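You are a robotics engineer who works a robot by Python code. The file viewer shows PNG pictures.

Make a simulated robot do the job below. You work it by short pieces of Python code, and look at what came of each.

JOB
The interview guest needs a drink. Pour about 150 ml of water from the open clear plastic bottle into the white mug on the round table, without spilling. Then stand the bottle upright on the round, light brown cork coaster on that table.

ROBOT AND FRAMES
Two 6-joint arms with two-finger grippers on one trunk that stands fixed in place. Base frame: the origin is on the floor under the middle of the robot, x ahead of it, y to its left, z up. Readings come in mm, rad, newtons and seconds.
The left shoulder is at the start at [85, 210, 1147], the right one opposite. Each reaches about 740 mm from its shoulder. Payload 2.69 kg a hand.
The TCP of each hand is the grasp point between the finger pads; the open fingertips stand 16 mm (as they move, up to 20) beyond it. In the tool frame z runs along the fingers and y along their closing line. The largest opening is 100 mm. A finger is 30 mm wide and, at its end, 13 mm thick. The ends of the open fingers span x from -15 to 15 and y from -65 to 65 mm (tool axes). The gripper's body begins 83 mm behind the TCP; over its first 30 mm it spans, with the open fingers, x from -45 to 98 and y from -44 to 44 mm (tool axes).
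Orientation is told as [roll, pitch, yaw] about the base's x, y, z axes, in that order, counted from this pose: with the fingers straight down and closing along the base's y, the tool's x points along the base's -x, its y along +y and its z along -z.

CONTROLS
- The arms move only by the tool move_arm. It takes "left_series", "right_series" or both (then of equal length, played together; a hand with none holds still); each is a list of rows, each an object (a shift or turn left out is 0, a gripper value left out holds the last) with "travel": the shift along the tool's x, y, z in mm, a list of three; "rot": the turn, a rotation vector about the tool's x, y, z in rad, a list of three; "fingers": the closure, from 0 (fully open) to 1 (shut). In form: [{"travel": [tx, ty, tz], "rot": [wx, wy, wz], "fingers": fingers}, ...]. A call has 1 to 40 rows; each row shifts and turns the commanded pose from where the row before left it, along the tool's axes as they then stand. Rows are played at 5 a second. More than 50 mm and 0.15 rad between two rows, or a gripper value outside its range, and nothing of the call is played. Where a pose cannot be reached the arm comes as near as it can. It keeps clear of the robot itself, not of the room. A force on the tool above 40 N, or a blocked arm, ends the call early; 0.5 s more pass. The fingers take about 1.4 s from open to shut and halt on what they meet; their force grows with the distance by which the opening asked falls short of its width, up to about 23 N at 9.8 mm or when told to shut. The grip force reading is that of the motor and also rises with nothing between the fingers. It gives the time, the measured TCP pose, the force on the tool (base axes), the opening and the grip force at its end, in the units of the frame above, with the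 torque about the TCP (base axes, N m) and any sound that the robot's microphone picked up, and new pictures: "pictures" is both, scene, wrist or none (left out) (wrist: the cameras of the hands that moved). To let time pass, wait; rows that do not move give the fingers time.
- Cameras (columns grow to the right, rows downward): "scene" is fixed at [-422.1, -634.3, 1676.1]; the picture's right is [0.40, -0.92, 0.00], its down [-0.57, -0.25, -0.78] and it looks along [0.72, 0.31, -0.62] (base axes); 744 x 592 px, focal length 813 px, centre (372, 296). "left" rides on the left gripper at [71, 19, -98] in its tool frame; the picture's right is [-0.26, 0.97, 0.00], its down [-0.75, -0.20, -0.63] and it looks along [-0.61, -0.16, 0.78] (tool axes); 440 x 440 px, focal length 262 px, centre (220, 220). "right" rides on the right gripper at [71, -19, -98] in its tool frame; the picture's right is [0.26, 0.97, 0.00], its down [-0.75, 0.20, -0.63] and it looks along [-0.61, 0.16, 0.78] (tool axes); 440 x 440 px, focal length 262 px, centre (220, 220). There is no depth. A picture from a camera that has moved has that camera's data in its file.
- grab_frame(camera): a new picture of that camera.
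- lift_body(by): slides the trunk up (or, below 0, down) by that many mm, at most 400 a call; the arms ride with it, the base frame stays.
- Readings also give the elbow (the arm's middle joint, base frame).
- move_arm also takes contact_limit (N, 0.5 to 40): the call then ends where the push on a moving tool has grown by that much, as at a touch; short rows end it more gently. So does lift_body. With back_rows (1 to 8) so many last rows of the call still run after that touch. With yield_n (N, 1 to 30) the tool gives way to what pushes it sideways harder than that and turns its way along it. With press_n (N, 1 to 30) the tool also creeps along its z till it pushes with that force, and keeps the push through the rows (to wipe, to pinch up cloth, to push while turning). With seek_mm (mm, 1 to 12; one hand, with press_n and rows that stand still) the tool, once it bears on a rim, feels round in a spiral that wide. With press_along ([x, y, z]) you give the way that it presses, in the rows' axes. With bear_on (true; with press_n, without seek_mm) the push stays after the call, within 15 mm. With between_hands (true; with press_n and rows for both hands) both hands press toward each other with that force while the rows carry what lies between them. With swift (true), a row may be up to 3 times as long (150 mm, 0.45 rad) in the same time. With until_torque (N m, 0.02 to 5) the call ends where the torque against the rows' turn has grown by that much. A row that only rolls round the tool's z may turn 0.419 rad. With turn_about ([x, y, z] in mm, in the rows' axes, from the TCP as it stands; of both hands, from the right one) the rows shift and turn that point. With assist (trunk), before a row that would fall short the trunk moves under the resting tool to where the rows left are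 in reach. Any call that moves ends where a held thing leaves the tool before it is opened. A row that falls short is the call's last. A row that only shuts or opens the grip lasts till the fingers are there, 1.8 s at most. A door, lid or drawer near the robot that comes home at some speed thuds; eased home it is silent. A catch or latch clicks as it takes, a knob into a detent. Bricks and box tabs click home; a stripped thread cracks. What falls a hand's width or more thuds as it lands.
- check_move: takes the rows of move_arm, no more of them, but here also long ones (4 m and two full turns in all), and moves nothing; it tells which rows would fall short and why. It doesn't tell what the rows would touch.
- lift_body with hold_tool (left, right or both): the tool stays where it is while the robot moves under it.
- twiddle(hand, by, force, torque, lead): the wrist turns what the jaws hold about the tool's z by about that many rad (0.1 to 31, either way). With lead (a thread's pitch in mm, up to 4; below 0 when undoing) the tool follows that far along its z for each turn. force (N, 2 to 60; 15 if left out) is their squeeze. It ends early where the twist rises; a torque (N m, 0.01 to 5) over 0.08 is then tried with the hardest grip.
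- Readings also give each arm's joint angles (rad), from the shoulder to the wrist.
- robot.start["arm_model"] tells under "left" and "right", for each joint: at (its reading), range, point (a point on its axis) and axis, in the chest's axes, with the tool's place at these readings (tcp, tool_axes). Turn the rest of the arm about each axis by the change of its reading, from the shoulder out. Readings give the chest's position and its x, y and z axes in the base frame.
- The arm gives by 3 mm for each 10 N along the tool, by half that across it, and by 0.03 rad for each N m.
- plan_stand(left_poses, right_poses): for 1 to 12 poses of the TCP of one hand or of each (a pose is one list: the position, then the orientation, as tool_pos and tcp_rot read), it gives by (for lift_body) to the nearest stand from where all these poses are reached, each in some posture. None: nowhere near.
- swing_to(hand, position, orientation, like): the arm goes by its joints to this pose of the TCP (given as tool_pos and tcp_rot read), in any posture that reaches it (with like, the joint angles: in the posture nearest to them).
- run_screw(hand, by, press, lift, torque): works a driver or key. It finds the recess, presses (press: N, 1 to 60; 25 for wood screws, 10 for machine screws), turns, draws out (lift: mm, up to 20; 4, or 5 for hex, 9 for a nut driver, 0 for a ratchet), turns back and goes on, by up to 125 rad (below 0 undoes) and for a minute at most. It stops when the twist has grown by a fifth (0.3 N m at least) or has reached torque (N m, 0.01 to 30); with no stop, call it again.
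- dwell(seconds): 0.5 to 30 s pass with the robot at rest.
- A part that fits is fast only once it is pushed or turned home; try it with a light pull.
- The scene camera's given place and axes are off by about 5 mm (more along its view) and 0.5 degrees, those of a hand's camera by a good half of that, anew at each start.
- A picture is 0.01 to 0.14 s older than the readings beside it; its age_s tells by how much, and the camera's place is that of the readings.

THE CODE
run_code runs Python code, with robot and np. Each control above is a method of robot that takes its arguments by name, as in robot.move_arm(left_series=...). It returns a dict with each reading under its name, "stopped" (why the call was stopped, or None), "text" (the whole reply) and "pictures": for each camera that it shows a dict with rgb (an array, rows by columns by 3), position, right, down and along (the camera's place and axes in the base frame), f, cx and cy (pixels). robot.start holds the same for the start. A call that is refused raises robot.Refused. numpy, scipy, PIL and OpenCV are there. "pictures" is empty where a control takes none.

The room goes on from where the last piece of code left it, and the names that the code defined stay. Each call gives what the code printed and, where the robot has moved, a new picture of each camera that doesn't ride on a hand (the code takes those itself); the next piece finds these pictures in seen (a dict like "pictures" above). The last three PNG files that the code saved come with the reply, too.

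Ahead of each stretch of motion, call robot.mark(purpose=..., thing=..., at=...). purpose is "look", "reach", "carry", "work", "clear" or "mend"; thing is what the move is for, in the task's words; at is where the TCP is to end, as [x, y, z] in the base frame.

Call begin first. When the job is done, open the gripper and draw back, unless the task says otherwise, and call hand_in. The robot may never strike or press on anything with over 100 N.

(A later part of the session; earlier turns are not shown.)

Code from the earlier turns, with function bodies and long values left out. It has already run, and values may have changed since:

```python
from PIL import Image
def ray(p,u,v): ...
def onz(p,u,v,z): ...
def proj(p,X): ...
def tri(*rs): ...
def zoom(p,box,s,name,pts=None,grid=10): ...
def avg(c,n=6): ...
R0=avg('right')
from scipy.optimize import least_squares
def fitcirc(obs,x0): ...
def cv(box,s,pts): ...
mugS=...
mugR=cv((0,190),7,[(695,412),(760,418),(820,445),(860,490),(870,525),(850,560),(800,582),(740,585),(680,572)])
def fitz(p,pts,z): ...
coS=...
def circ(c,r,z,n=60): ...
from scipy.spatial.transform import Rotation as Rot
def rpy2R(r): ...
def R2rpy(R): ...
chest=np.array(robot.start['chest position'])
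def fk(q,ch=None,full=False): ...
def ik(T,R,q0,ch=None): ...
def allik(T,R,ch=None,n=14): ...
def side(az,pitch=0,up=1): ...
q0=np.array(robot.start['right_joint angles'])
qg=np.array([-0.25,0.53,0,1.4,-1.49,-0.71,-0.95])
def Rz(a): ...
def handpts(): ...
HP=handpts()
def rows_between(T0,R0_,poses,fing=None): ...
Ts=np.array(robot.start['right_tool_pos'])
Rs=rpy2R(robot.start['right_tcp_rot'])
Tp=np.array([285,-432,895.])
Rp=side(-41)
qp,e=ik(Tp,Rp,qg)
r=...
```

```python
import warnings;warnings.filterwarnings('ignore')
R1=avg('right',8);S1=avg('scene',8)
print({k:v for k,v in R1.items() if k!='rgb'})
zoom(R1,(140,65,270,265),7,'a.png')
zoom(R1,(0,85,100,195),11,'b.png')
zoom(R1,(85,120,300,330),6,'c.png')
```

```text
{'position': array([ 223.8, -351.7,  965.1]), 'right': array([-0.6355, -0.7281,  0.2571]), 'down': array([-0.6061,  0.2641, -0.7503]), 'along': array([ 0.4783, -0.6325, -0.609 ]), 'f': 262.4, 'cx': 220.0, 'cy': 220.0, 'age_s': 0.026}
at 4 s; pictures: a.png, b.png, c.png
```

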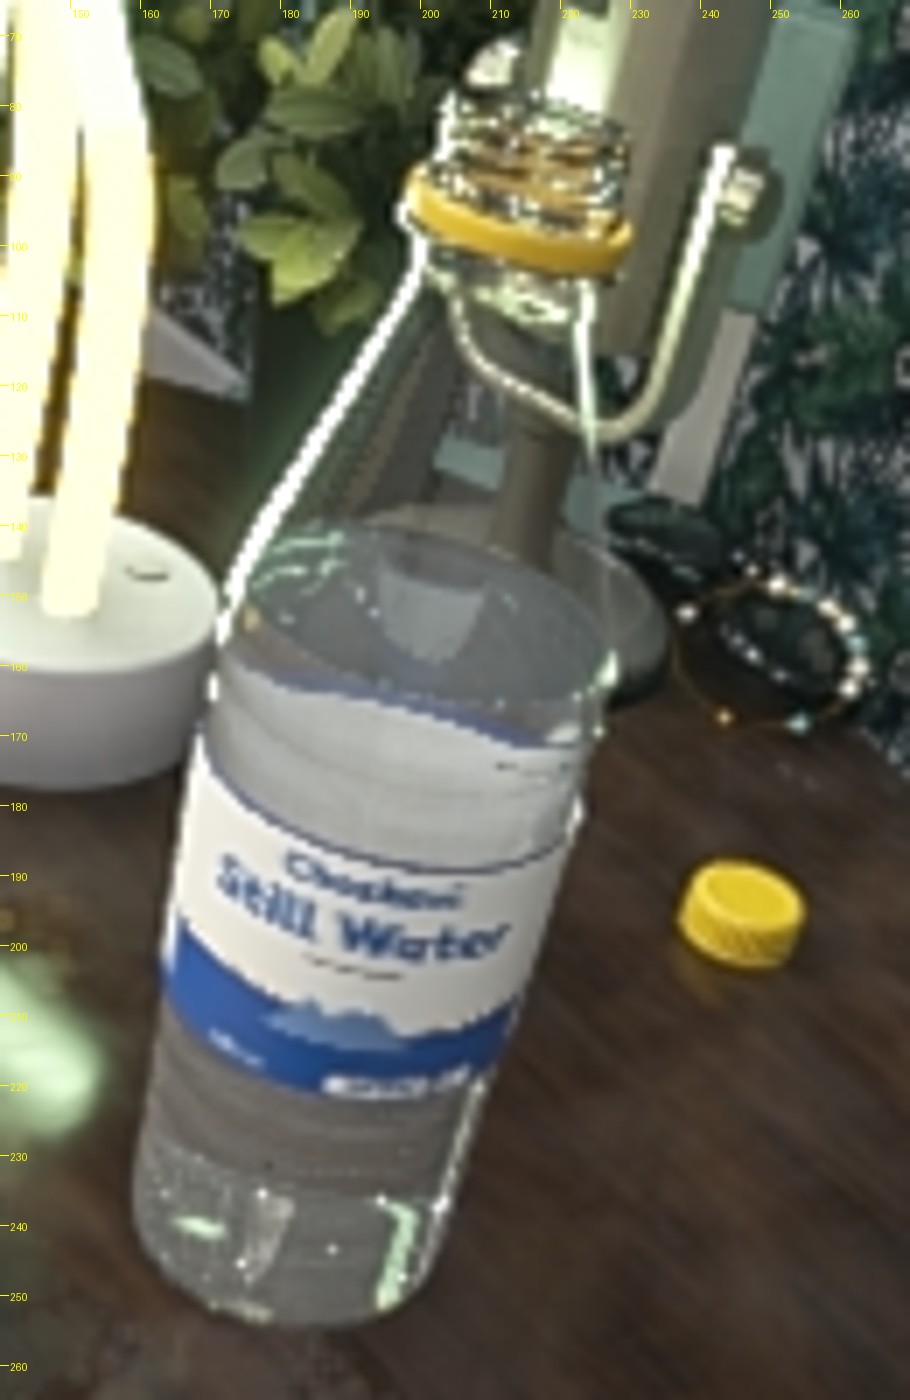

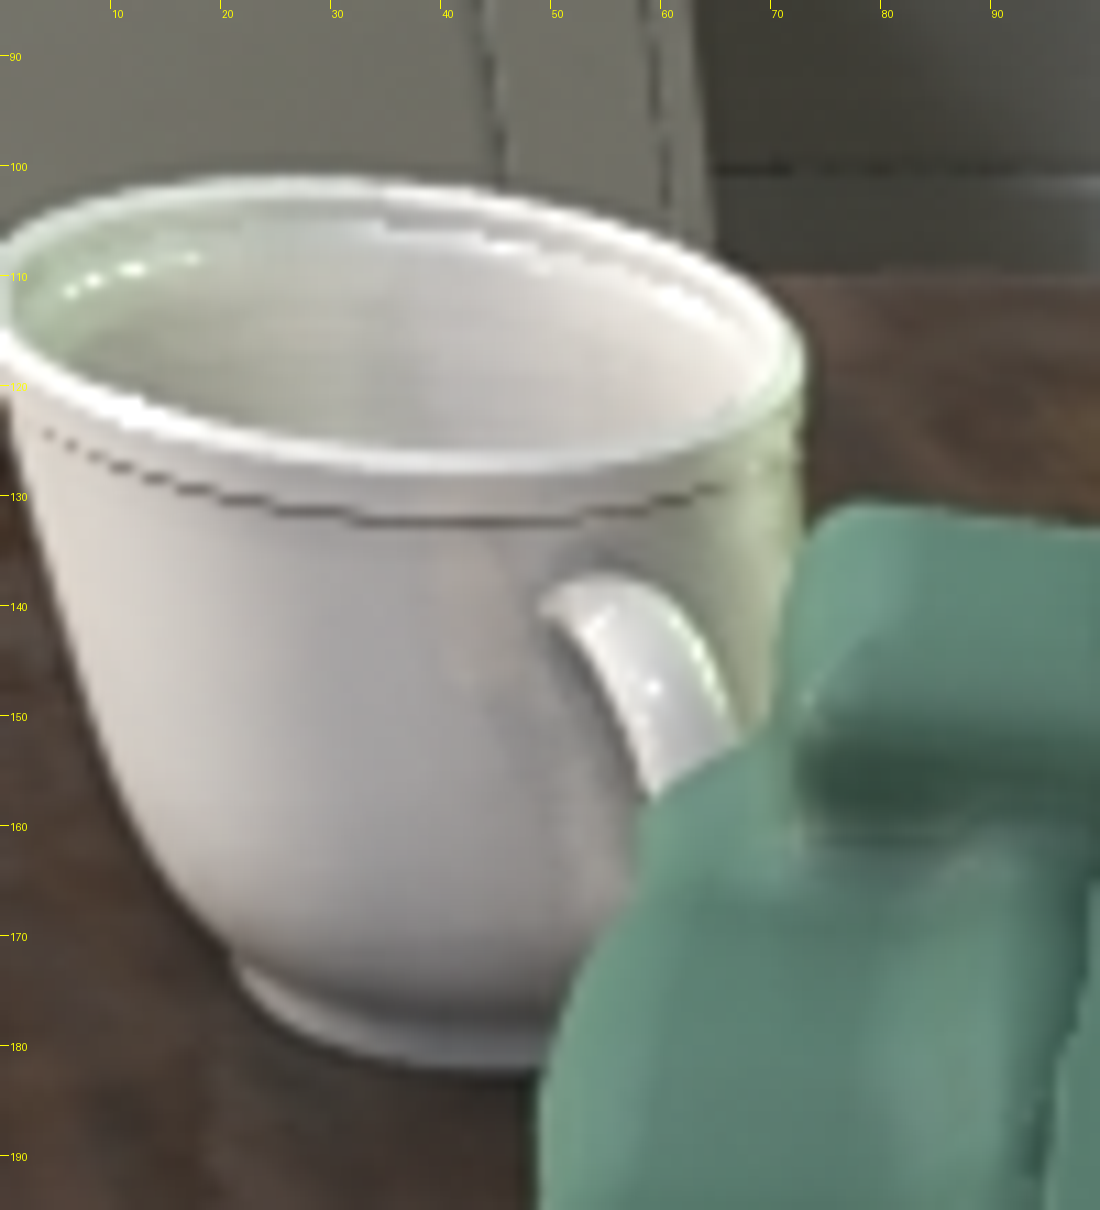

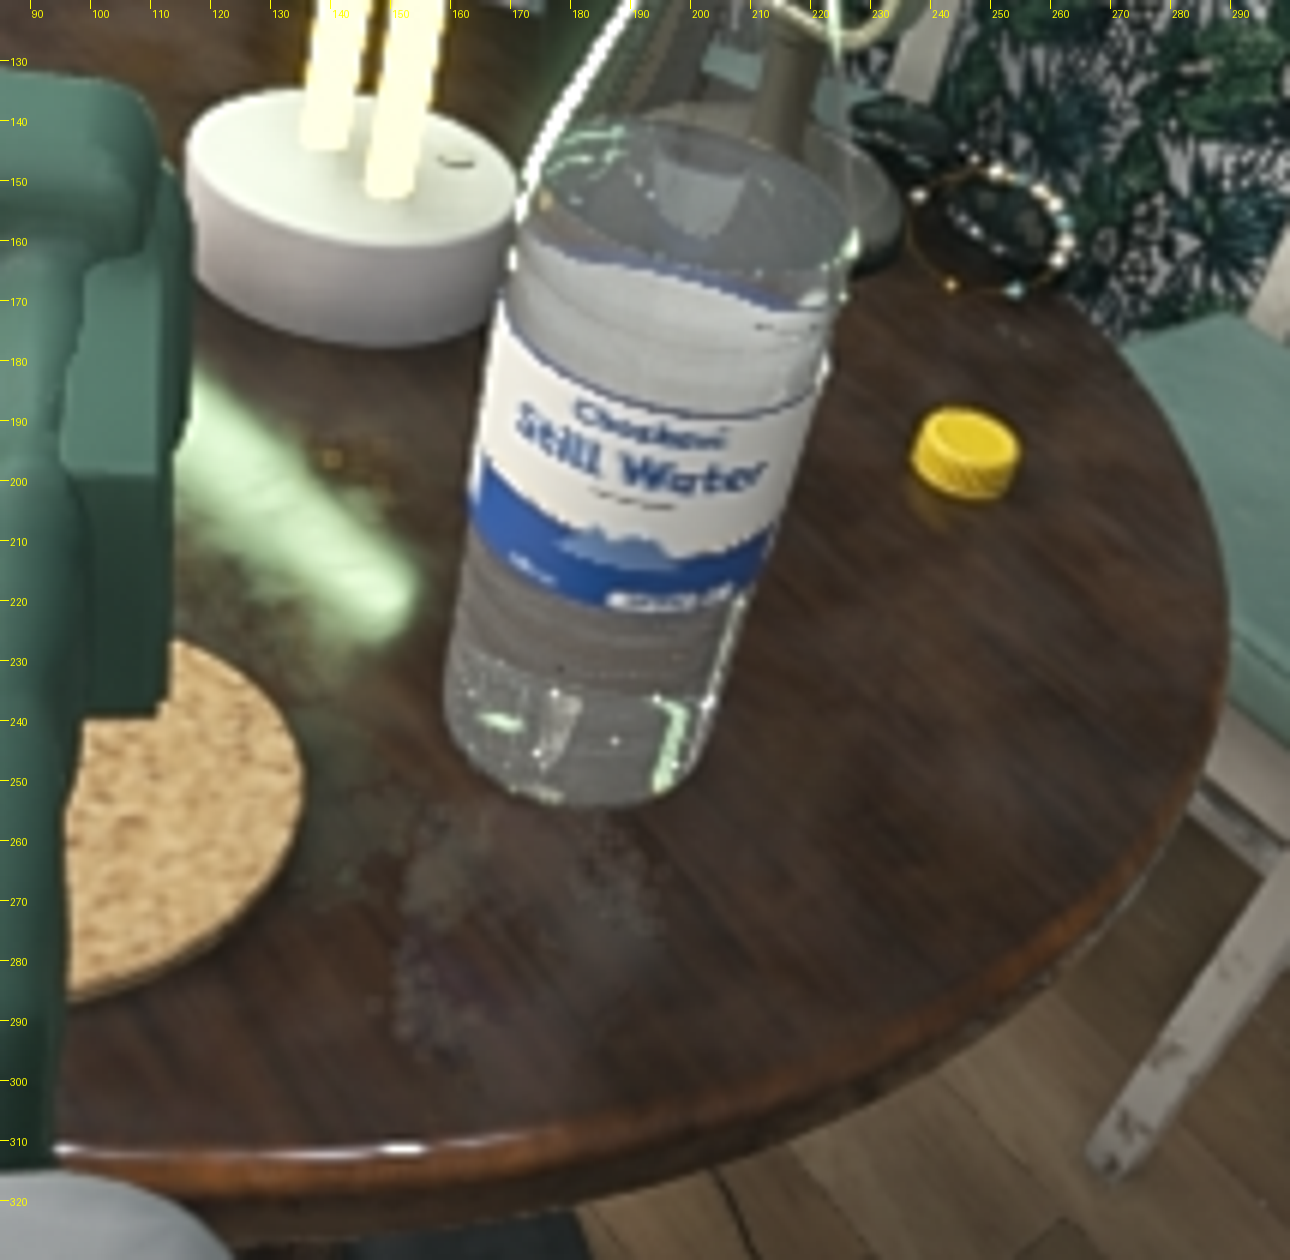

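```python
def tool_from_cam(p):
    # tool rotation from the camera's nominal axes
    return np.stack([p['right'],p['down'],p['along']],1)
def corr(p,c):
    M=np.stack([p['right'],p['down'],p['along']],1);U,_,Vt=np.linalg.svd(M);M=U@Vt
    M2=M@Rot.from_rotvec(c[3:]).as_matrix()
    q=dict(p);q['position']=p['position']+M@c[:3];q['right'],q['down'],q['along']=M2.T;return q
A=np.linspace(0,2*np.pi,73)
def cdist(p,c,pts):
    X=np.stack([c[0]+c[3]*np.cos(A),c[1]+c[3]*np.sin(A),np.full(len(A),c[2])],1);Q=proj(p,X)
    o=[]
    a=Q[:-1];e=Q[1:]-a
    for u in np.array(pts):
        t=np.clip(((u-a)*e).sum(1)/(e*e).sum(1),0,1);d=u-a-t[:,None]*e;n=np.linalg.norm(d,axis=1);i=n.argmin()
        o.append(n[i]*np.sign(e[i,0]*d[i,1]-e[i,1]*d[i,0]))
    return o
views={'S':S1,'R0':R0,'R1':R1}
obsC={
'mug':{'S':mugS,'R0':mugR,'R1':cv((0,85),11,[(5,243),(120,192),(300,174),(480,187),(650,232),(770,305),(805,360),(770,415),(650,460),(480,474),(300,461),(130,420),(20,365)])},
'coaster':{'S':coS,'R1':cv((85,120),6,[(180,640),(240,668),(285,720),(303,785),(288,850),(240,908),(160,960),(80,990)])},
'lamptop':{'S':cv((540,220),5,[(90,765),(110,720),(160,690),(210,684),(320,710),(375,760),(395,810),(370,860),(280,891),(190,875),(115,825)]),'R1':cv((85,120),6,[(186,145),(215,105),(280,89),(450,115),(505,160),(505,215),(400,246),(300,232),(220,195)])},
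'lampbot':{'S':cv((540,220),5,[(100,900),(170,950),(250,966),(330,950)]),'R1':cv((85,120),6,[(205,292),(280,332),(380,348),(470,335)])},
'labtop':{'S':cv((480,350),9,[(280,640),(330,700),(420,755),(510,770),(600,757),(660,720)]),'R1':cv((140,65),7,[(205,750),(250,805),(330,850),(420,870),(500,868),(555,845)])},
'labbot':{'S':cv((480,350),9,[(260,875),(320,930),(410,965),(490,972),(570,955),(620,915)]),'R1':cv((140,65),7,[(170,1005),(215,1055),(290,1092),(370,1103),(440,1097)])},
'ring':{'S':cv((480,350),9,[(458,250),(500,288),(570,303),(640,285)]),'R1':cv((140,65),7,[(412,210),(460,245),(530,268),(600,275)])},
'base':{'S':cv((480,350),9,[(270,1160),(350,1200),(430,1208),(510,1185)]),'R1':cv((140,65),7,[(165,1275),(230,1315),(310,1330),(385,1315)])},
'mugbot':{'S':cv((460,290),10,[(215,740),(270,785),(420,815),(490,798),(545,755)]),'R1':cv((0,85),11,[(245,995),(310,1040),(420,1067),(520,1072)])},
}
obsP={'button':{'S':(540+335/5,220+818/5),'R0':(228/7,190+243/7),'R1':(85+456/6,120+159/6)},
'cap':{'S':(390+1030/4,220+1049/4),'R1':(140+744/7,65+893/7)},
'ringc':{'S':(542.2,374.5),'R0':(10.3,209.5),'R1':(140+519/7,65+220/7)}}
names=['mx','my','mz','mr','cx','cy','cr','zt','lx','ly','lz','lr','lr2','bx','by','br','lt','lb','rz','rr','bsr','mbr','ct']
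init=[598,-426,824,43,415,-419,48,725,580,-578,760,47,47,395,-529,32,835,795,909,16.5,28,31,4]
def unpack(x):
    v=dict(zip(names,x));n=len(names)
    cs=x[n:n+6];ch=x[n+6:n+12];pts=x[n+12:].reshape(-1,3)
    return v,cs,ch,pts
def circles(v):
    return {'mug':(v['mx'],v['my'],v['mz'],v['mr']),'coaster':(v['cx'],v['cy'],v['zt']+v['ct'],v['cr']),'lamptop':(v['lx'],v['ly'],v['lz'],v['lr']),'lampbot':(v['lx'],v['ly'],v['zt']+1,v['lr2']),
    'labtop':(v['bx'],v['by'],v['lt'],v['br']),'labbot':(v['bx'],v['by'],v['lb'],v['br']),'ring':(v['bx'],v['by'],v['rz'],v['rr']),'base':(v['bx'],v['by'],v['zt']+2,v['bsr']),'mugbot':(v['mx'],v['my'],v['zt']+1,v['mbr'])}
def res(x,show=False):
    v,cs,ch,pts=unpack(x);V={k:corr(p,cs if k[0]=='S' else ch) for k,p in views.items()};o=[]
    for k,c in circles(v).items():
        for w,q in obsC[k].items():
            d=cdist(V[w],c,q);o+=list(np.array(d)/0.4)
            if show:print(k,w,np.round(d,1))
    for X,(k,ob) in zip(pts,obsP.items()):
        for w,q in ob.items():
            d=proj(V[w],X)-q;o+=list(d/0.5)
            if show:print(k,w,d.round(1))
    o+=list(cs/np.array([4,4,8,.007,.007,.007]))+list(ch/np.array([2,2,3,.005,.005,.005]))+[(v['ct']-4)/1,(v['rr']-16.5)/.7,(pts[2][0]-v['bx'])/.5,(pts[2][1]-v['by'])/.5]
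    return np.array(o)
x0=np.r_[init,np.zeros(12),[593,-608,755],[420,-700,740],[400,-529,909]]
sol=least_squares(res,x0,x_scale='jac',loss='soft_l1');res(sol.x,True)
v,cs,ch,pts=unpack(sol.x);sd=np.sqrt(np.diag(np.linalg.inv(sol.jac.T@sol.jac)))
print({k:(round(a,1),round(b,1)) for (k,a),b in zip(v.items(),sd)});print(cs.round(4),ch.round(4),pts.round(1))
```

```text
mug S [-0.3  0.   0.2  0.2  0.1  0.  -0.  -0.5 -0.   0.3  0.3 -0.2]
mug R0 [ 0.2  0.4  0.3 -0.2  0.1 -0.1  0.1  0.6  1.3]
mug R1 [-1.3 -0.1  0.4  0.6  0.2 -0.7 -0.3  0.1  0.3  0.2  0.1 -0.2 -0.9]
coaster S [ 0.2 -0.  -0.3 -0.2 -0.2  0.2  0.2  0.2 -0.2 -0.6 -0.2 -0.   0.2  0.1
 -0.1]
coaster R1 [ 0.1  0.6  0.1 -0.1  0.  -0.3 -0.1  0.6]
lamptop S [ 0.  -0.4 -0.2 -0.3  0.2 -0.2  0.3 -0.1 -0.   0.1  0.2]
lamptop R1 [-0.1  0.2  0.3  1.  -0.1 -0.6  0.1  0.2  0.1]
lampbot S [-0.3  0.1 -0.2 -0.1]
lampbot R1 [0.1 0.1 0.  0.5]
labtop S [ 0.2 -0.3  0.  -0.   0.2  0.4]
labtop R1 [-0.4 -0.1  0.3  0.1  0.  -0.4]
labbot S [ 0.1 -0.2 -0.5 -0.5 -0.   0.1]
labbot R1 [ 0.2  0.3  0.3 -0.2  0.1]
ring S [ 0.1  0.3  0.  -0. ]
ring R1 [-0.5  0.2  0.1 -0.2]
base S [ 0.3  0.2 -0.  -0.2]
base R1 [-0.1 -0.3 -0.1  0.3]
mugbot S [-0.1  0.1 -0.  -0.1 -0.2]
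mugbot R1 [ 0.2  0.2 -0.  -0. ]
button S [-0.   0.2]
button R0 [-0.   0.3]
button R1 [ 0. -0.]
cap S [ 0.  -0.1]
cap R1 [0.  0.1]
ringc S [-0.3 -0. ]
ringc R0 [-0.1 -0.2]
ringc R1 [ 0.1 -0. ]
{'mx': (np.float64(646.0), np.float64(4.2)), 'my': (np.float64(-435.0), np.float64(1.2)), 'mz': (np.float64(790.0), np.float64(3.0)), 'mr': (np.float64(44.3), np.float64(0.3)), 'cx': (np.float64(452.0), np.float64(3.0)), 'cy': (np.float64(-429.0), np.float64(1.1)), 'cr': (np.float64(50.5), np.float64(0.4)), 'zt': (np.float64(698.1), np.float64(3.5)), 'lx': (np.float64(627.1), np.float64(4.1)), 'ly': (np.float64(-593.4), np.float64(2.0)), 'lz': (np.float64(733.5), np.float64(3.4)), 'lr': (np.float64(49.7), np.float64(0.4)), 'lr2': (np.float64(50.6), np.float64(1.0)), 'bx': (np.float64(423.0), np.float64(2.8)), 'by': (np.float64(-541.3), np.float64(1.6)), 'br': (np.float64(33.1), np.float64(0.5)), 'lt': (np.float64(810.5), np.float64(2.8)), 'lb': (np.float64(761.2), np.float64(3.1)), 'rz': (np.float64(896.8), np.float64(2.4)), 'rr': (np.float64(16.5), np.float64(0.5)), 'bsr': (np.float64(30.9), np.float64(0.8)), 'mbr': (np.float64(33.3), np.float64(0.7)), 'ct': (np.float64(4.8), np.float64(1.1))}
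[ 3.1276e+00 -2.2305e+00  9.4100e-02 -9.0000e-04  1.0800e-02 -7.8000e-03] [-9.3010e-01 -1.9120e-01 -1.5971e+00 -3.0000e-03  1.5000e-03  3.0000e-03] [[ 622.2 -625.2  734.4]
 [ 462.7 -719.3  710.7]
 [ 423.2 -541.3  898.1]]
at 4 s; pictures: none, as the robot has not moved
```

```python
V={k:corr(p,cs if k[0]=='S' else ch) for k,p in views.items()}
def axis_rz(p,u,w,c):
    o,d=ray(p,u,w);t=-((o[:2]-c)@d[:2])/(d[:2]@d[:2]);X=o+t*d;return np.hypot(*(X[:2]-c)),X[2]
bc=np.array([v['bx'],v['by']]);zt=v['zt']
for nm,l in (('L',[(445,100),(438,150),(415,240),(412,275),(370,345),(320,420),(270,495),(235,560),(217,620),(208,690),(195,740),(163,970),(148,1080),(134,1190)]),('R',[(628,140),(625,200),(592,295),(593,350),(600,440),(612,540),(619,620),(617,670),(603,735),(583,815),(520,1010),(485,1100),(440,1250)])):
    print(nm,[(round(a,1),round(b-zt)) for a,b in [axis_rz(V['R1'],*q,bc) for q in cv((140,65),7,l)]])
def fit_rz(obs,c,z0,r0):
    s=least_squares(lambda x:np.concatenate([cdist(V[w],(c[0],c[1],x[0],x[1]),q) for w,q in obs.items()]),[z0,r0]);return s.x[0]-zt,s.x[1],s.fun.round(1)
print('water',fit_rz({'S':cv((480,350),9,[(312,470),(340,405),(400,370),(480,360),(570,378),(660,440),(698,530),(660,610),(560,640),(440,622),(350,560)]),'R1':cv((140,65),7,[(235,590),(290,535),(380,526),(480,548),(570,600),(610,670)])},bc,850,32))
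print('top',fit_rz({'S':cv((480,350),9,[(490,150),(535,112),(615,120),(652,155)]),'R1':cv((140,65),7,[(450,98),(520,88),(590,105),(625,135)])},bc,912,13))
prof=np.array([(0,29),(4,31.5),(10,33),(145,33),(152,32),(160,29.5),(170,24.5),(180,19),(190,14),(195,13),(214,13)],float)
pts_=np.concatenate([proj(V['R1'],circ(bc,r_,zt+z_,50)) for z_,r_ in prof])
zoom(R1,(140,65,270,265),7,'a.png',pts=pts_)
pts_=np.concatenate([proj(V['S'],circ(bc,r_,zt+z_,50)) for z_,r_ in prof])
zoom(S1,(480,350,580,500),9,'b.png',pts=pts_)
Tn=np.array(r['right_tool_pos']);Rn=rpy2R(r['right_tcp_rot'])
F=np.array([[x,y,z] for x in (-15,15) for y in (-65,-50,50,65) for z in (16,)],float)
zoom(S1,(320,360,490,490),7,'c.png',pts=proj(V['S'],np.r_[Tn+F@Rn.T,[R1['position']]]))
```

```text
L [(np.float64(13.5), 212), (np.float64(13.1), 206), (np.float64(13.7), 194), (np.float64(13.2), 189), (np.float64(17.1), 178), (np.float64(22.2), 166), (np.float64(27.6), 153), (np.float64(31.2), 141), (np.float64(32.5), 131), (np.float64(32.2), 118), (np.float64(33.0), 108), (np.float64(32.3), 60), (np.float64(31.9), 33), (np.float64(31.3), 4)]
R [(np.float64(11.7), 214), (np.float64(13.4), 207), (np.float64(12.3), 193), (np.float64(14.5), 186), (np.float64(19.0), 174), (np.float64(24.9), 160), (np.float64(29.5), 148), (np.float64(31.6), 140), (np.float64(32.5), 128), (np.float64(33.3), 113), (np.float64(33.0), 70), (np.float64(31.8), 47), (np.float64(32.1), 6)]
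water (np.float64(139.22401817827438), np.float64(30.563465709959022), array([-0.4,  0.1,  0.2,  0.2,  0.2, -0.1,  0.1,  0.7, -0. , -0.3, -0.7,
        0.5, -0.6,  0.1,  0.3, -0.3, -0.1]))
top (np.float64(213.57199851297673), np.float64(12.476457507508833), array([-0.3, -1. , -0.4,  0.1,  0.9,  0.3,  1.1, -0.3]))
at 4 s; pictures: a.png, b.png, c.png
```

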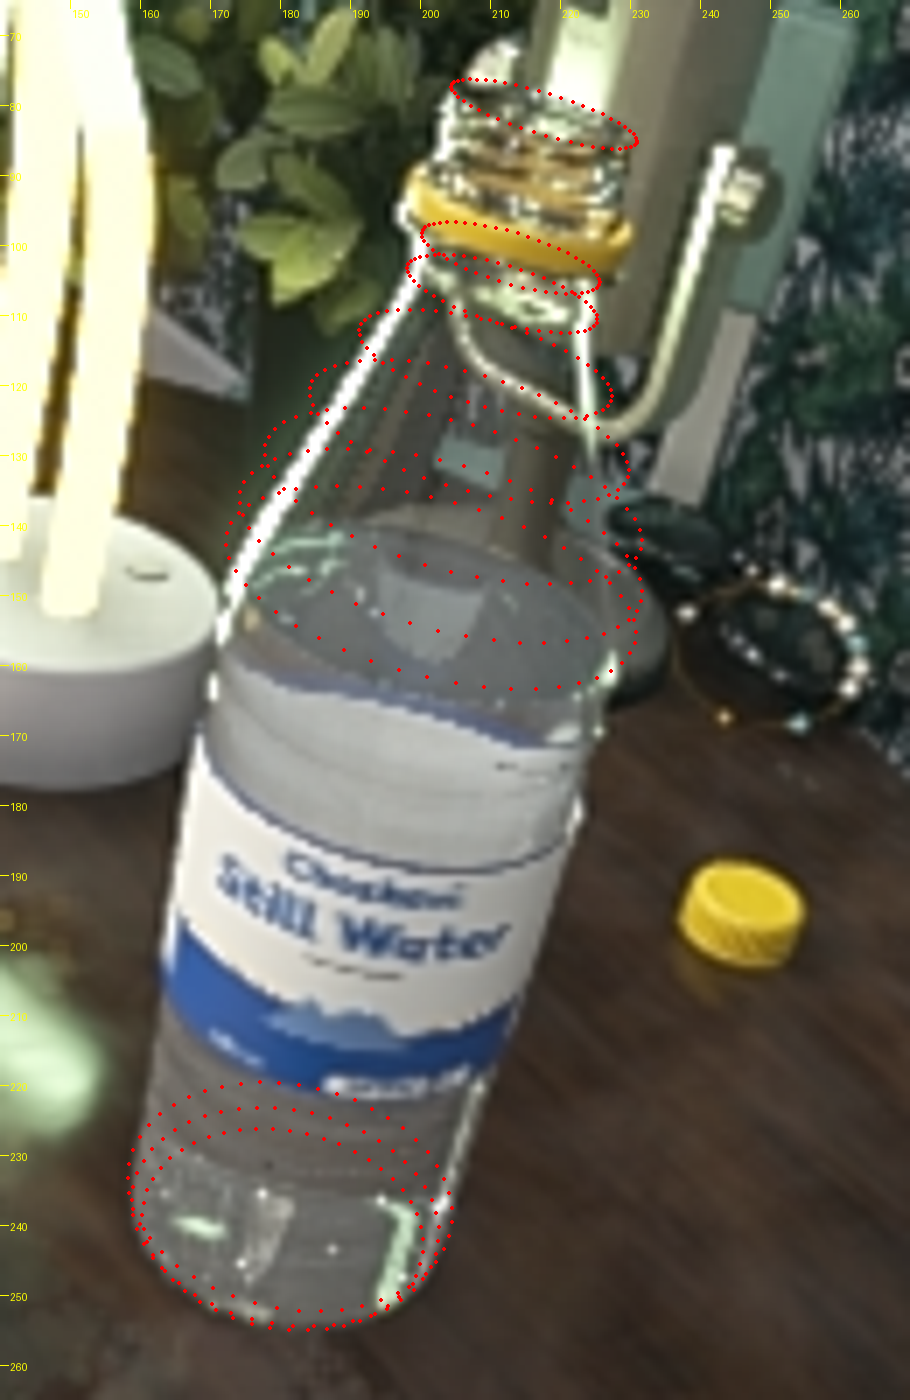

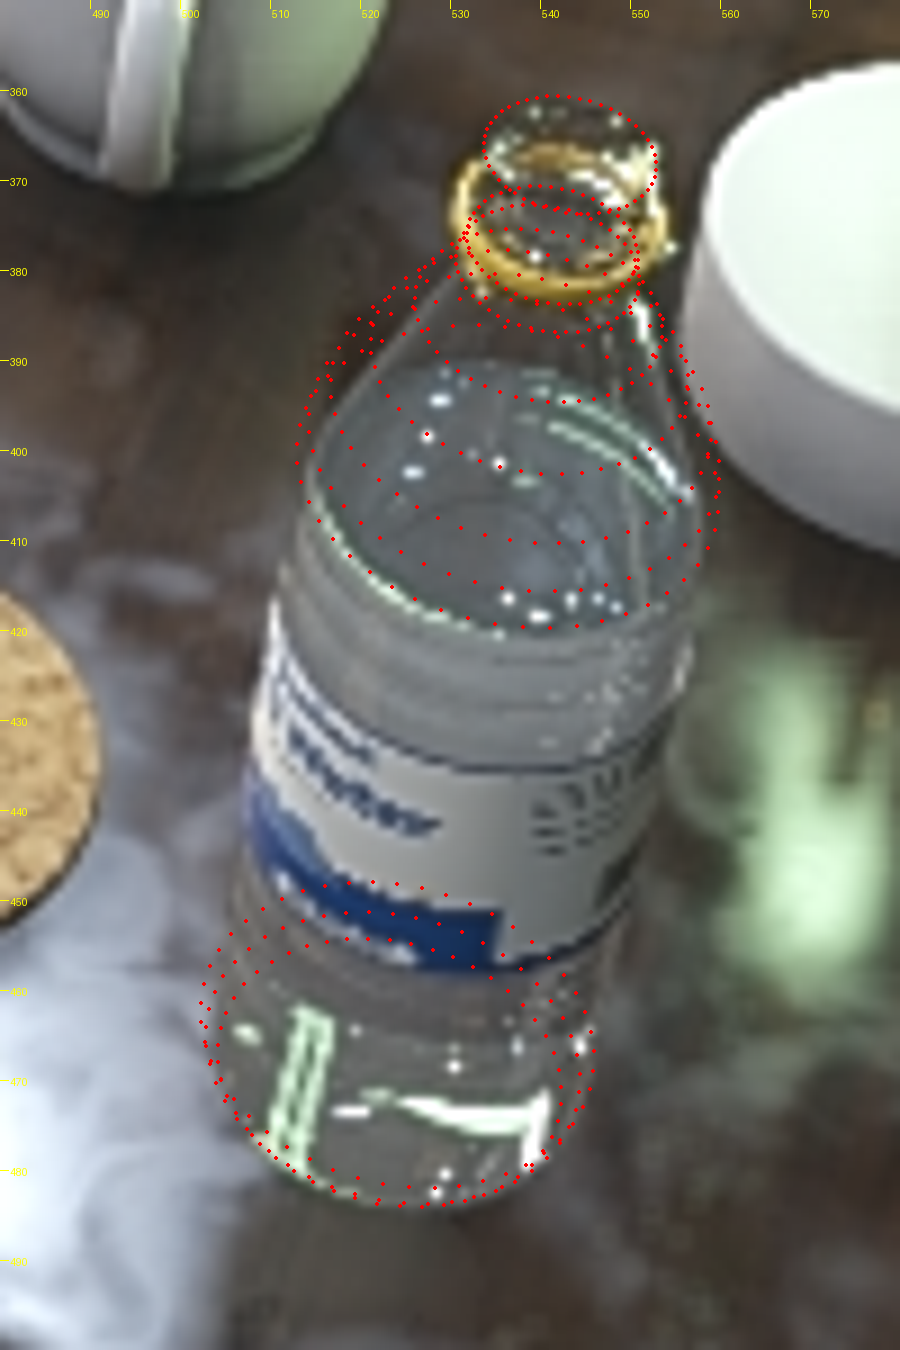

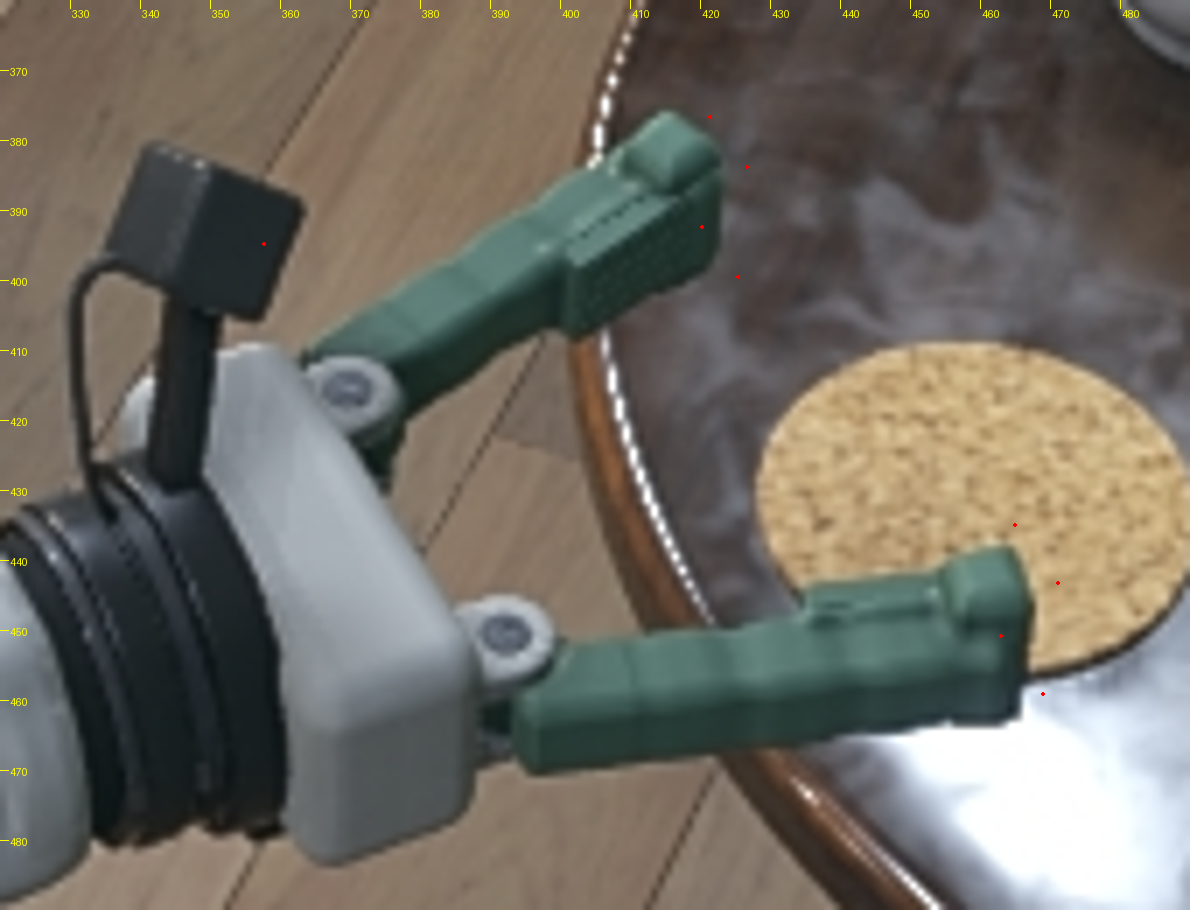

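```python
prof=np.array([(0,28),(4,31.3),(10,32.3),(131,32.4),(141,31.3),(148,29.4),(153,27.5),(160,24.8),(166,22.2),(174,18.9),(178,17.1),(186,14),(191,13),(214,13)],float)
def model(wall=0.6,rn=10.9,z0=2):
    zz=np.arange(z0+.25,214,.5);rr=np.maximum(np.interp(zz,*prof.T)-wall,0);rr=np.where(zz>191,rn,rr);return zz,rr
def vol_tilt(t,head=0,m=None):
    zz,rr=m or model();t=np.radians(t)
    # height = z cos t - s sin t ; s toward the low side
    H=214*np.cos(t)-rr[-1]*np.sin(t)+head
    s0=np.clip((zz*np.cos(t)-H)/np.sin(t)/rr,-1,1)
    a=rr**2*(np.arccos(s0)-s0*np.sqrt(1-s0**2))
    ms=2/3*rr**3*(1-s0**2)**1.5
    return a.sum()*.5/1000,(a*zz).sum()/a.sum(),ms.sum()/a.sum()
def vol_up(h,m=None):
    zz,rr=m or model();return (np.pi*rr**2*(zz<h)).sum()*.5/1000
print('V0',vol_up(139.2),'full',vol_up(214))
for t in range(64,92,2): print(t,np.round(vol_tilt(t),1),round(vol_tilt(t,3)[0]),round(vol_tilt(t,6)[0]))
for dz in (0,-60,-110):
  ch_=chest+[0,0,dz];print('trunk',dz)
  for nm,T,R in [('grasp',[423,-541,785],side(-41)),('coast',[452,-429,790],side(-35))]+[('pour%d'%az,[646+140*np.cos(np.radians(az+90)),-435+140*np.sin(np.radians(az+90)),800],side(az)@Rz(1.4)) for az in (0,-10,-20,-30)]:
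    q,e=ik(np.array(T,float),R,qg,ch_);print(' ',nm,q.round(2),round(e,1),fk(q,ch_,full=True)[2][3].round())
```

```text
V0 431.87589678141364 full 524.4340264317557
64 [5.062e+02 8.340e+01 4.000e-01] 514 519
66 [500.3  82.6   0.6] 509 516
68 [492.9  81.6   0.9] 503 512
70 [483.6  80.5   1.2] 496 507
72 [471.7  79.2   1.7] 486 499
74 [456.4  77.7   2.3] 474 489
76 [436.3  76.1   3.2] 457 475
78 [408.9  74.6   4.4] 434 456
80 [371.7  74.    6.4] 401 429
82 [328.4  74.1   8.7] 360 392
84 [282.   74.8  11.2] 315 348
86 [234.6  76.   13.9] 268 302
88 [187.3  78.1  16.6] 220 254
90 [141.6  81.5  19.2] 173 206
trunk 0
  grasp [-0.12  0.56  0.    1.06 -1.83 -0.64 -0.55] 0.0 [  62. -363.  894.]
  coast [-0.13  0.33  0.    1.27 -1.88 -0.61 -0.8 ] 0.0 [  59. -305.  867.]
  pour0 [ 0.42  0.14  0.    0.91  0.26  0.25 -1.84] 0.0 [ 220. -240.  890.]
  pour-10 [ 0.59  0.3   0.    0.48 -2.77 -0.47  1.38] 0.0 [ 265. -277.  929.]
  pour-20 [ 0.81  0.25  0.    0.07 -2.55 -0.66  1.21] 12.1 [ 312. -248.  970.]
  pour-30 [ 0.85  0.22  0.    0.03 -2.27 -0.67  0.97] 35.7 [ 320. -235.  978.]
trunk -60
  grasp [-0.2   0.61  0.    1.35 -1.47 -0.63 -0.92] 0.0 [  41. -376.  844.]
  coast [-0.17  0.33  0.    1.54 -1.54 -0.58 -1.21] 0.0 [  48. -305.  807.]
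  pour0 [ 0.36  0.18  0.    1.21  0.06  0.01 -1.62] 8.6 [ 204. -253.  824.]
  pour-10 [ 0.47  0.32  0.    0.88 -2.38 -0.23  0.97] 0.0 [ 236. -287.  851.]
  pour-20 [ 0.64  0.24  0.    0.57 -2.17 -0.46  0.75] 0.0 [ 275. -256.  873.]
  pour-30 [ 0.92  0.21  0.    0.03 -2.19 -0.7   0.88] 7.4 [ 332. -230.  935.]
trunk -110
  grasp [-0.23  0.67  0.    1.57 -1.18 -0.68 -1.21] 0.0 [  32. -389.  805.]
  coast [-0.16  0.33  0.    1.75 -1.23 -0.62 -1.59] 0.0 [  49. -304.  757.]
  pour0 [ 0.36  0.2   0.    1.26 -0.61 -0.06 -0.92] 0.0 [ 205. -261.  776.]
  pour-10 [ 0.46  0.28  0.    1.03 -1.75 -0.18  0.3 ] 0.0 [ 232. -276.  795.]
  pour-20 [ 0.59  0.21  0.    0.82 -1.75 -0.39  0.27] 0.0 [ 265. -252.  813.]
  pour-30 [ 0.79  0.19  0.    0.47 -1.83 -0.61  0.42] 0.0 [ 308. -233.  853.]
at 4 s; pictures: none, as the robot has not moved
```

```python
def cur(r): return np.array(r['right_tool_pos']),rpy2R(r['right_tcp_rot'])
def interp(T0,R0_,T1,R1_,n,ease=True):
    w=Rot.from_matrix(R0_.T@R1_).as_rotvec();o=[]
    for i in range(1,n+1):
        s=i/n
        if ease: s=0.5-0.5*np.cos(np.pi*s)
        o.append((T0+(T1-T0)*s,R0_@Rot.from_rotvec(w*s).as_matrix()))
    return o
def brief(r):
    for k in ('time','stopped','right_tool_pos','right_tcp_rot','right_wrist_force','right_wrist_torque','right_finger_gap','right_finger_force','right_joint angles','chest position'): print(k,r.get(k))
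Rg=side(-39);Tg=np.array([423,-541.3,785.]);T1=Tg-62*Rg[:,2]
robot.mark(purpose='reach',thing='open clear plastic bottle',at=Tg.tolist())
r=robot.lift_body(by=-80);brief(r)
Tc,Rc=cur(r)
rows=rows_between(Tc,Rc,interp(Tc,Rc,T1,Rg,7))
r=robot.move_arm(right_series=rows);print(r['text'])
R2=avg('right',8);S2=avg('scene',6);r2=r
Image.fromarray(R2['rgb']).resize((1320,1320),Image.BICUBIC).save('a.png')
```

```text
time 5.6
stopped None
right_tool_pos [284.8, -433.0, 816.1]
right_tcp_rot [-0.669, 1.569, 1.757]
right_wrist_force [0.6, 0.6, -0.2]
right_wrist_torque [-0.02, 0.01, -0.01]
right_finger_gap 100.0
right_finger_force 0.0
right_joint angles [-0.695, 0.335, 0.0, 2.04, -1.506, -0.695, -1.222]
chest position [-1.0, 0.2, 1059.6]
time: 7.5
left_tool_pos: [561.6, 212.1, 754.9]
left_tcp_rot: [0.0, -0.001, -0.002]
left_wrist_force: [0.3, 0.0, -0.1]
left_wrist_torque: [-0.02, -0.02, -0.01]
left_finger_gap: 99.8
left_finger_force: 0.1
left_joint angles: [0.904, 0.105, 0.0, 1.061, 0.187, -1.923, 0.22]
left_elbow: [325.6, 202.0, 902.3]
right_tool_pos: [375.1, -500.1, 784.2]
right_tcp_rot: [-3.125, 1.563, -0.662]
right_wrist_force: [0.1, -1.1, 0.5]
right_wrist_torque: [-0.05, 0.01, -0.02]
right_finger_gap: 100.0
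right_finger_force: 0.1
right_joint angles: [-0.387, 0.562, 0.0, 1.637, -1.436, -0.67, -1.038]
right_elbow: [-18.2, -359.9, 827.3]
right joints allow a turn about the tool's z of: [4.014, -1.92]
trunk travel left (down, up): [-618.0, 322.0]
chest position: [-0.8, -0.1, 1059.6]
chest axes: [[1.0, 0.0, 0.0], [0.0, 1.0, 0.0003], [0.0, -0.0003, 1.0]]
at 7 s; pictures: scene, a.png
```

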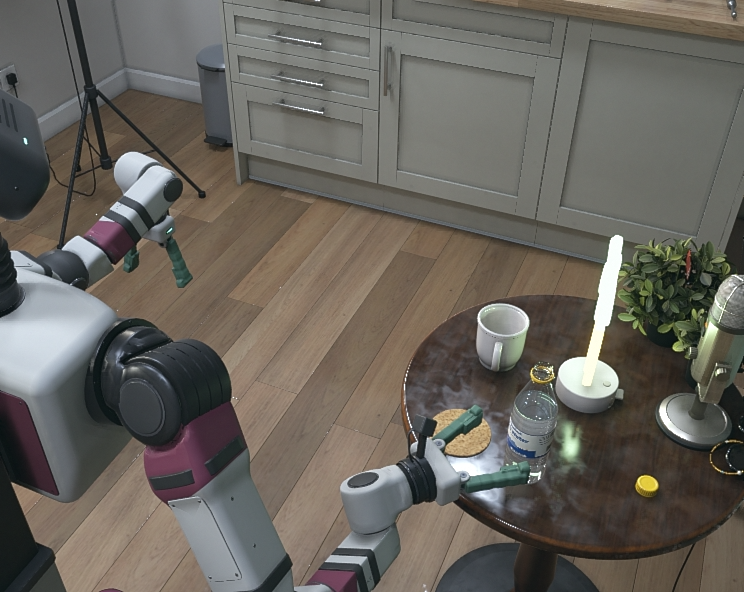

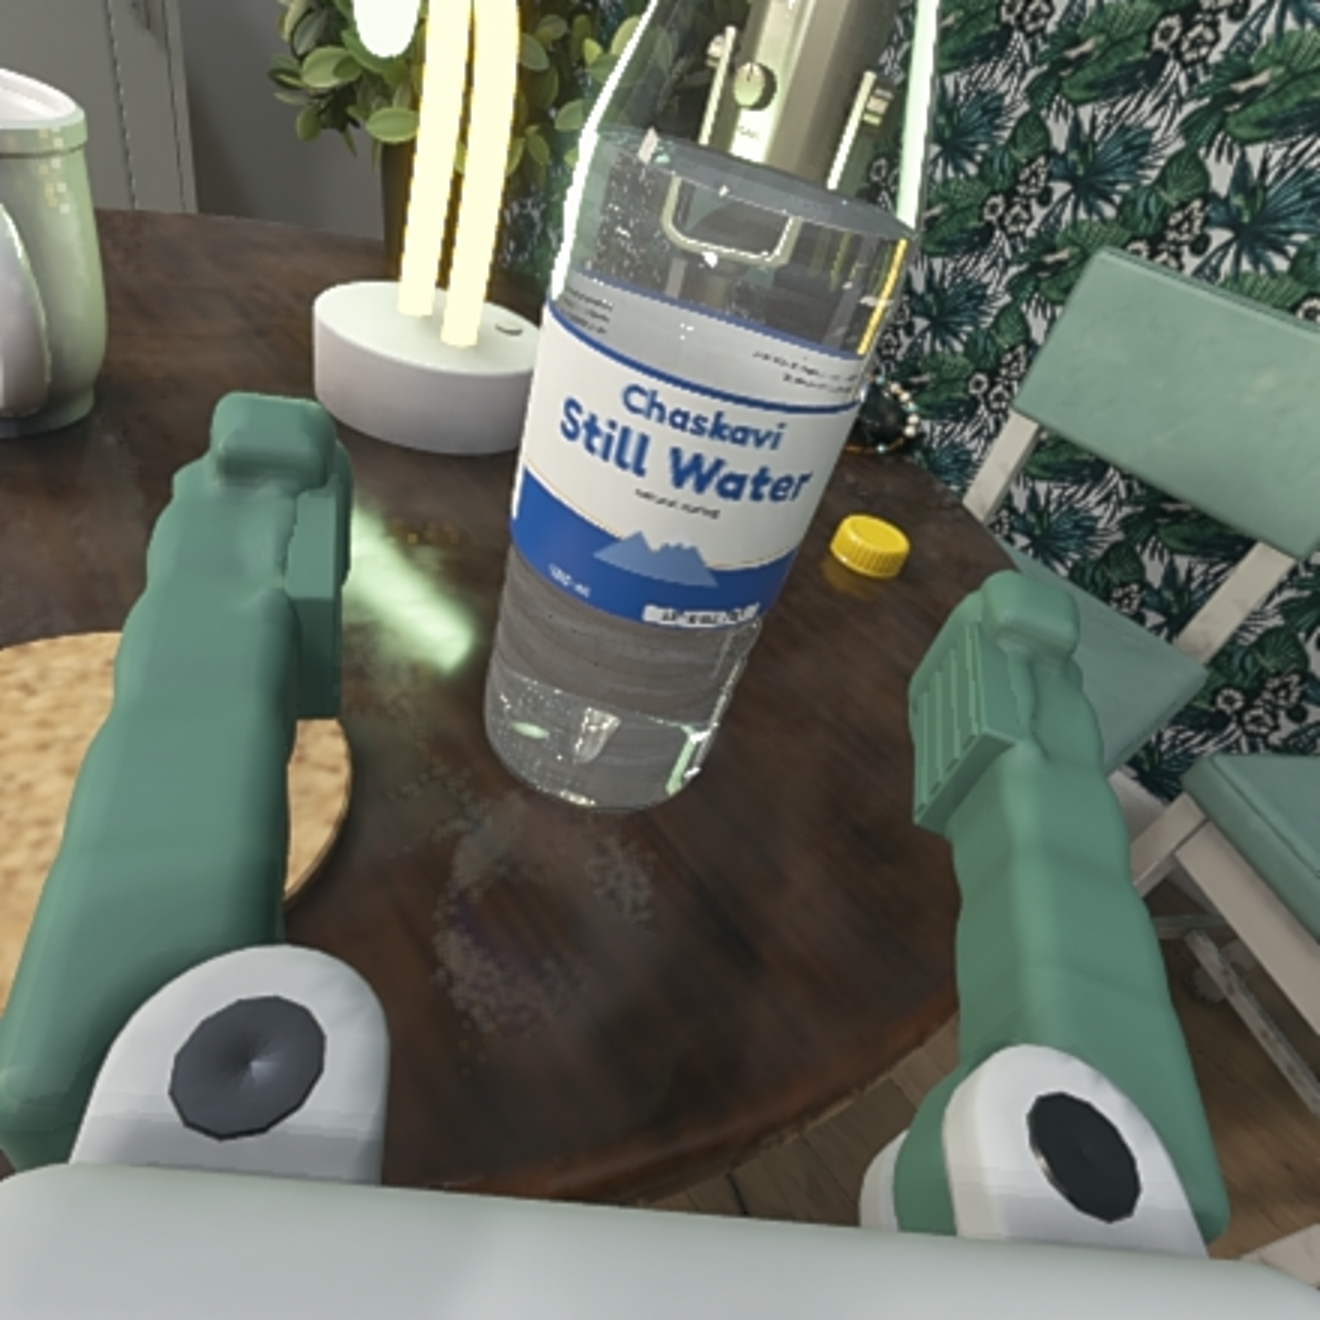

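```python
views['R2']=R2
c3=lambda l:cv((0,0),3,l)
obsC['labtop']['R2']=c3([(560,316),(610,349),(690,381),(770,400),(840,404),(600,277),(680,298),(760,321),(830,343)])
obsC['labbot']['R2']=c3([(520,548),(560,585),(620,616),(690,629),(735,626)])
obsC['base']['R2']=c3([(510,770),(560,800),(610,811),(660,803)])
obsC['coaster']['R2']=c3([(5,648),(60,636),(115,631),(340,730),(351,770),(342,820),(300,882)])
obsC['lamptop']['R2']=c3([(313,305),(335,286),(385,281),(510,308),(530,370),(470,376),(400,362),(340,335)])
obsC['lampbot']['R2']=c3([(345,422),(400,445),(460,454),(510,450)])
obsC['mug']['R2']=c3([(5,69),(50,86),(84,110),(50,126),(5,128)])
obsC['mugbot']['R2']=c3([(5,438),(50,432),(85,416)])
obsP['button']['R2']=(509/3,327/3);obsP['cap']['R2']=(872/3,533/3)
sol=least_squares(res,sol.x,x_scale='jac',loss='soft_l1');res(sol.x,True)
v,cs,ch,pts=unpack(sol.x);sd=np.sqrt(np.diag(np.linalg.inv(sol.jac.T@sol.jac)))
print({k:(float(round(a,1)),float(round(b,1))) for (k,a),b in zip(v.items(),sd)});print(cs.round(4),ch.round(4),pts.round(1))
V={k:corr(p,cs if k[0]=='S' else ch) for k,p in views.items()}
pp=np.concatenate([proj(V['R2'],circ(c[:2],c[3],c[2],60)) for c in circles(v).values()])
zoom(R2,(0,0,330,330),4,'a.png',pts=pp,grid=20)
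```

```text
mug S [-0.3  0.1  0.3  0.2  0.1 -0.  -0.1 -0.5 -0.   0.3  0.3 -0.1]
mug R0 [ 0.3  0.4  0.4 -0.1  0.  -0.2 -0.1  0.4  1.2]
mug R1 [-1.   0.2  0.7  0.9  0.4 -0.6 -0.5 -0.1  0.2  0.2  0.2 -0.2 -0.8]
mug R2 [ 0.7  0.3 -0.8  0.2  0.9]
coaster S [ 0.1 -0.  -0.3 -0.2 -0.1  0.3  0.3  0.3 -0.1 -0.5 -0.2  0.   0.2  0.1
 -0.1]
coaster R1 [ 0.3  0.8  0.2  0.1  0.2 -0.1  0.1  0.8]
coaster R2 [-0.3  0.   0.1 -0.9 -0.1  0.1 -0.3]
lamptop S [ 0.  -0.4 -0.2 -0.2  0.2 -0.3  0.1 -0.2 -0.1  0.   0.2]
lamptop R1 [ 0.1  0.5  0.6  1.1 -0.1 -0.8  0.   0.2  0.1]
lamptop R2 [-0.3 -0.1  0.3  1.1 -0.1  1.1  0.8  0. ]
lampbot S [-0.1  0.2 -0.   0. ]
lampbot R1 [0.3 0.2 0.  0.4]
lampbot R2 [-0.6 -0.2 -0.2 -0.1]
labtop S [ 0.4 -0.3 -0.  -0.1  0.2  0.6]
labtop R1 [-0.1  0.   0.4  0.3  0.2 -0. ]
labtop R2 [ 0.3 -0.1 -0.5 -0.9 -0.6 -0.8 -3.9 -3.   0.9]
labbot S [ 0.3 -0.1 -0.5 -0.4  0.1  0.4]
labbot R1 [0.5 0.6 0.5 0.1 0.4]
labbot R2 [-0.1 -0.7 -0.  -0.1  0.1]
ring S [ 0.1  0.2 -0.1 -0.1]
ring R1 [-0.6  0.2  0.2 -0.1]
base S [ 0.3  0.2  0.  -0.2]
base R1 [ 0.  -0.1  0.   0.3]
base R2 [ 0.2 -0.3 -0.1 -0.2]
mugbot S [-0.1  0.1 -0.1 -0.1 -0.3]
mugbot R1 [ 0.   0.1 -0.1 -0.1]
mugbot R2 [0.1 0.4 0.1]
button S [-0.2 -0. ]
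button R0 [-0.1  0.6]
button R1 [ 0.1 -0.1]
button R2 [0.1 0.2]
cap S [0. 0.]
cap R1 [-0.2  0.3]
cap R2 [ 0.1 -0.2]
ringc S [-0.2  0.1]
ringc R0 [-0.1 -1. ]
ringc R1 [-0.1 -0.2]
{'mx': (644.6, 2.2), 'my': (-434.7, 0.9), 'mz': (790.2, 2.1), 'mr': (44.3, 0.3), 'cx': (451.0, 2.1), 'cy': (-428.8, 1.0), 'cr': (50.4, 0.3), 'zt': (698.6, 2.2), 'lx': (625.7, 2.4), 'ly': (-593.2, 1.1), 'lz': (734.2, 2.2), 'lr': (49.8, 0.3), 'lr2': (50.0, 0.8), 'bx': (421.9, 2.0), 'by': (-541.1, 1.0), 'br': (32.5, 0.3), 'lt': (809.7, 2.1), 'lb': (760.7, 2.2), 'rz': (896.2, 2.1), 'rr': (16.3, 0.5), 'bsr': (31.1, 0.6), 'mbr': (33.4, 0.5), 'ct': (4.0, 0.7)}
[ 2.3541 -0.1323 -0.1447 -0.      0.0109 -0.0094] [-2.3280e-01  2.5260e+00 -1.7915e+00  2.1000e-03  8.0000e-04  4.2000e-03] [[ 620.7 -624.6  735.6]
 [ 462.4 -719.2  710.2]
 [ 422.1 -541.2  897.8]]
at 7 s; pictures: a.png
```

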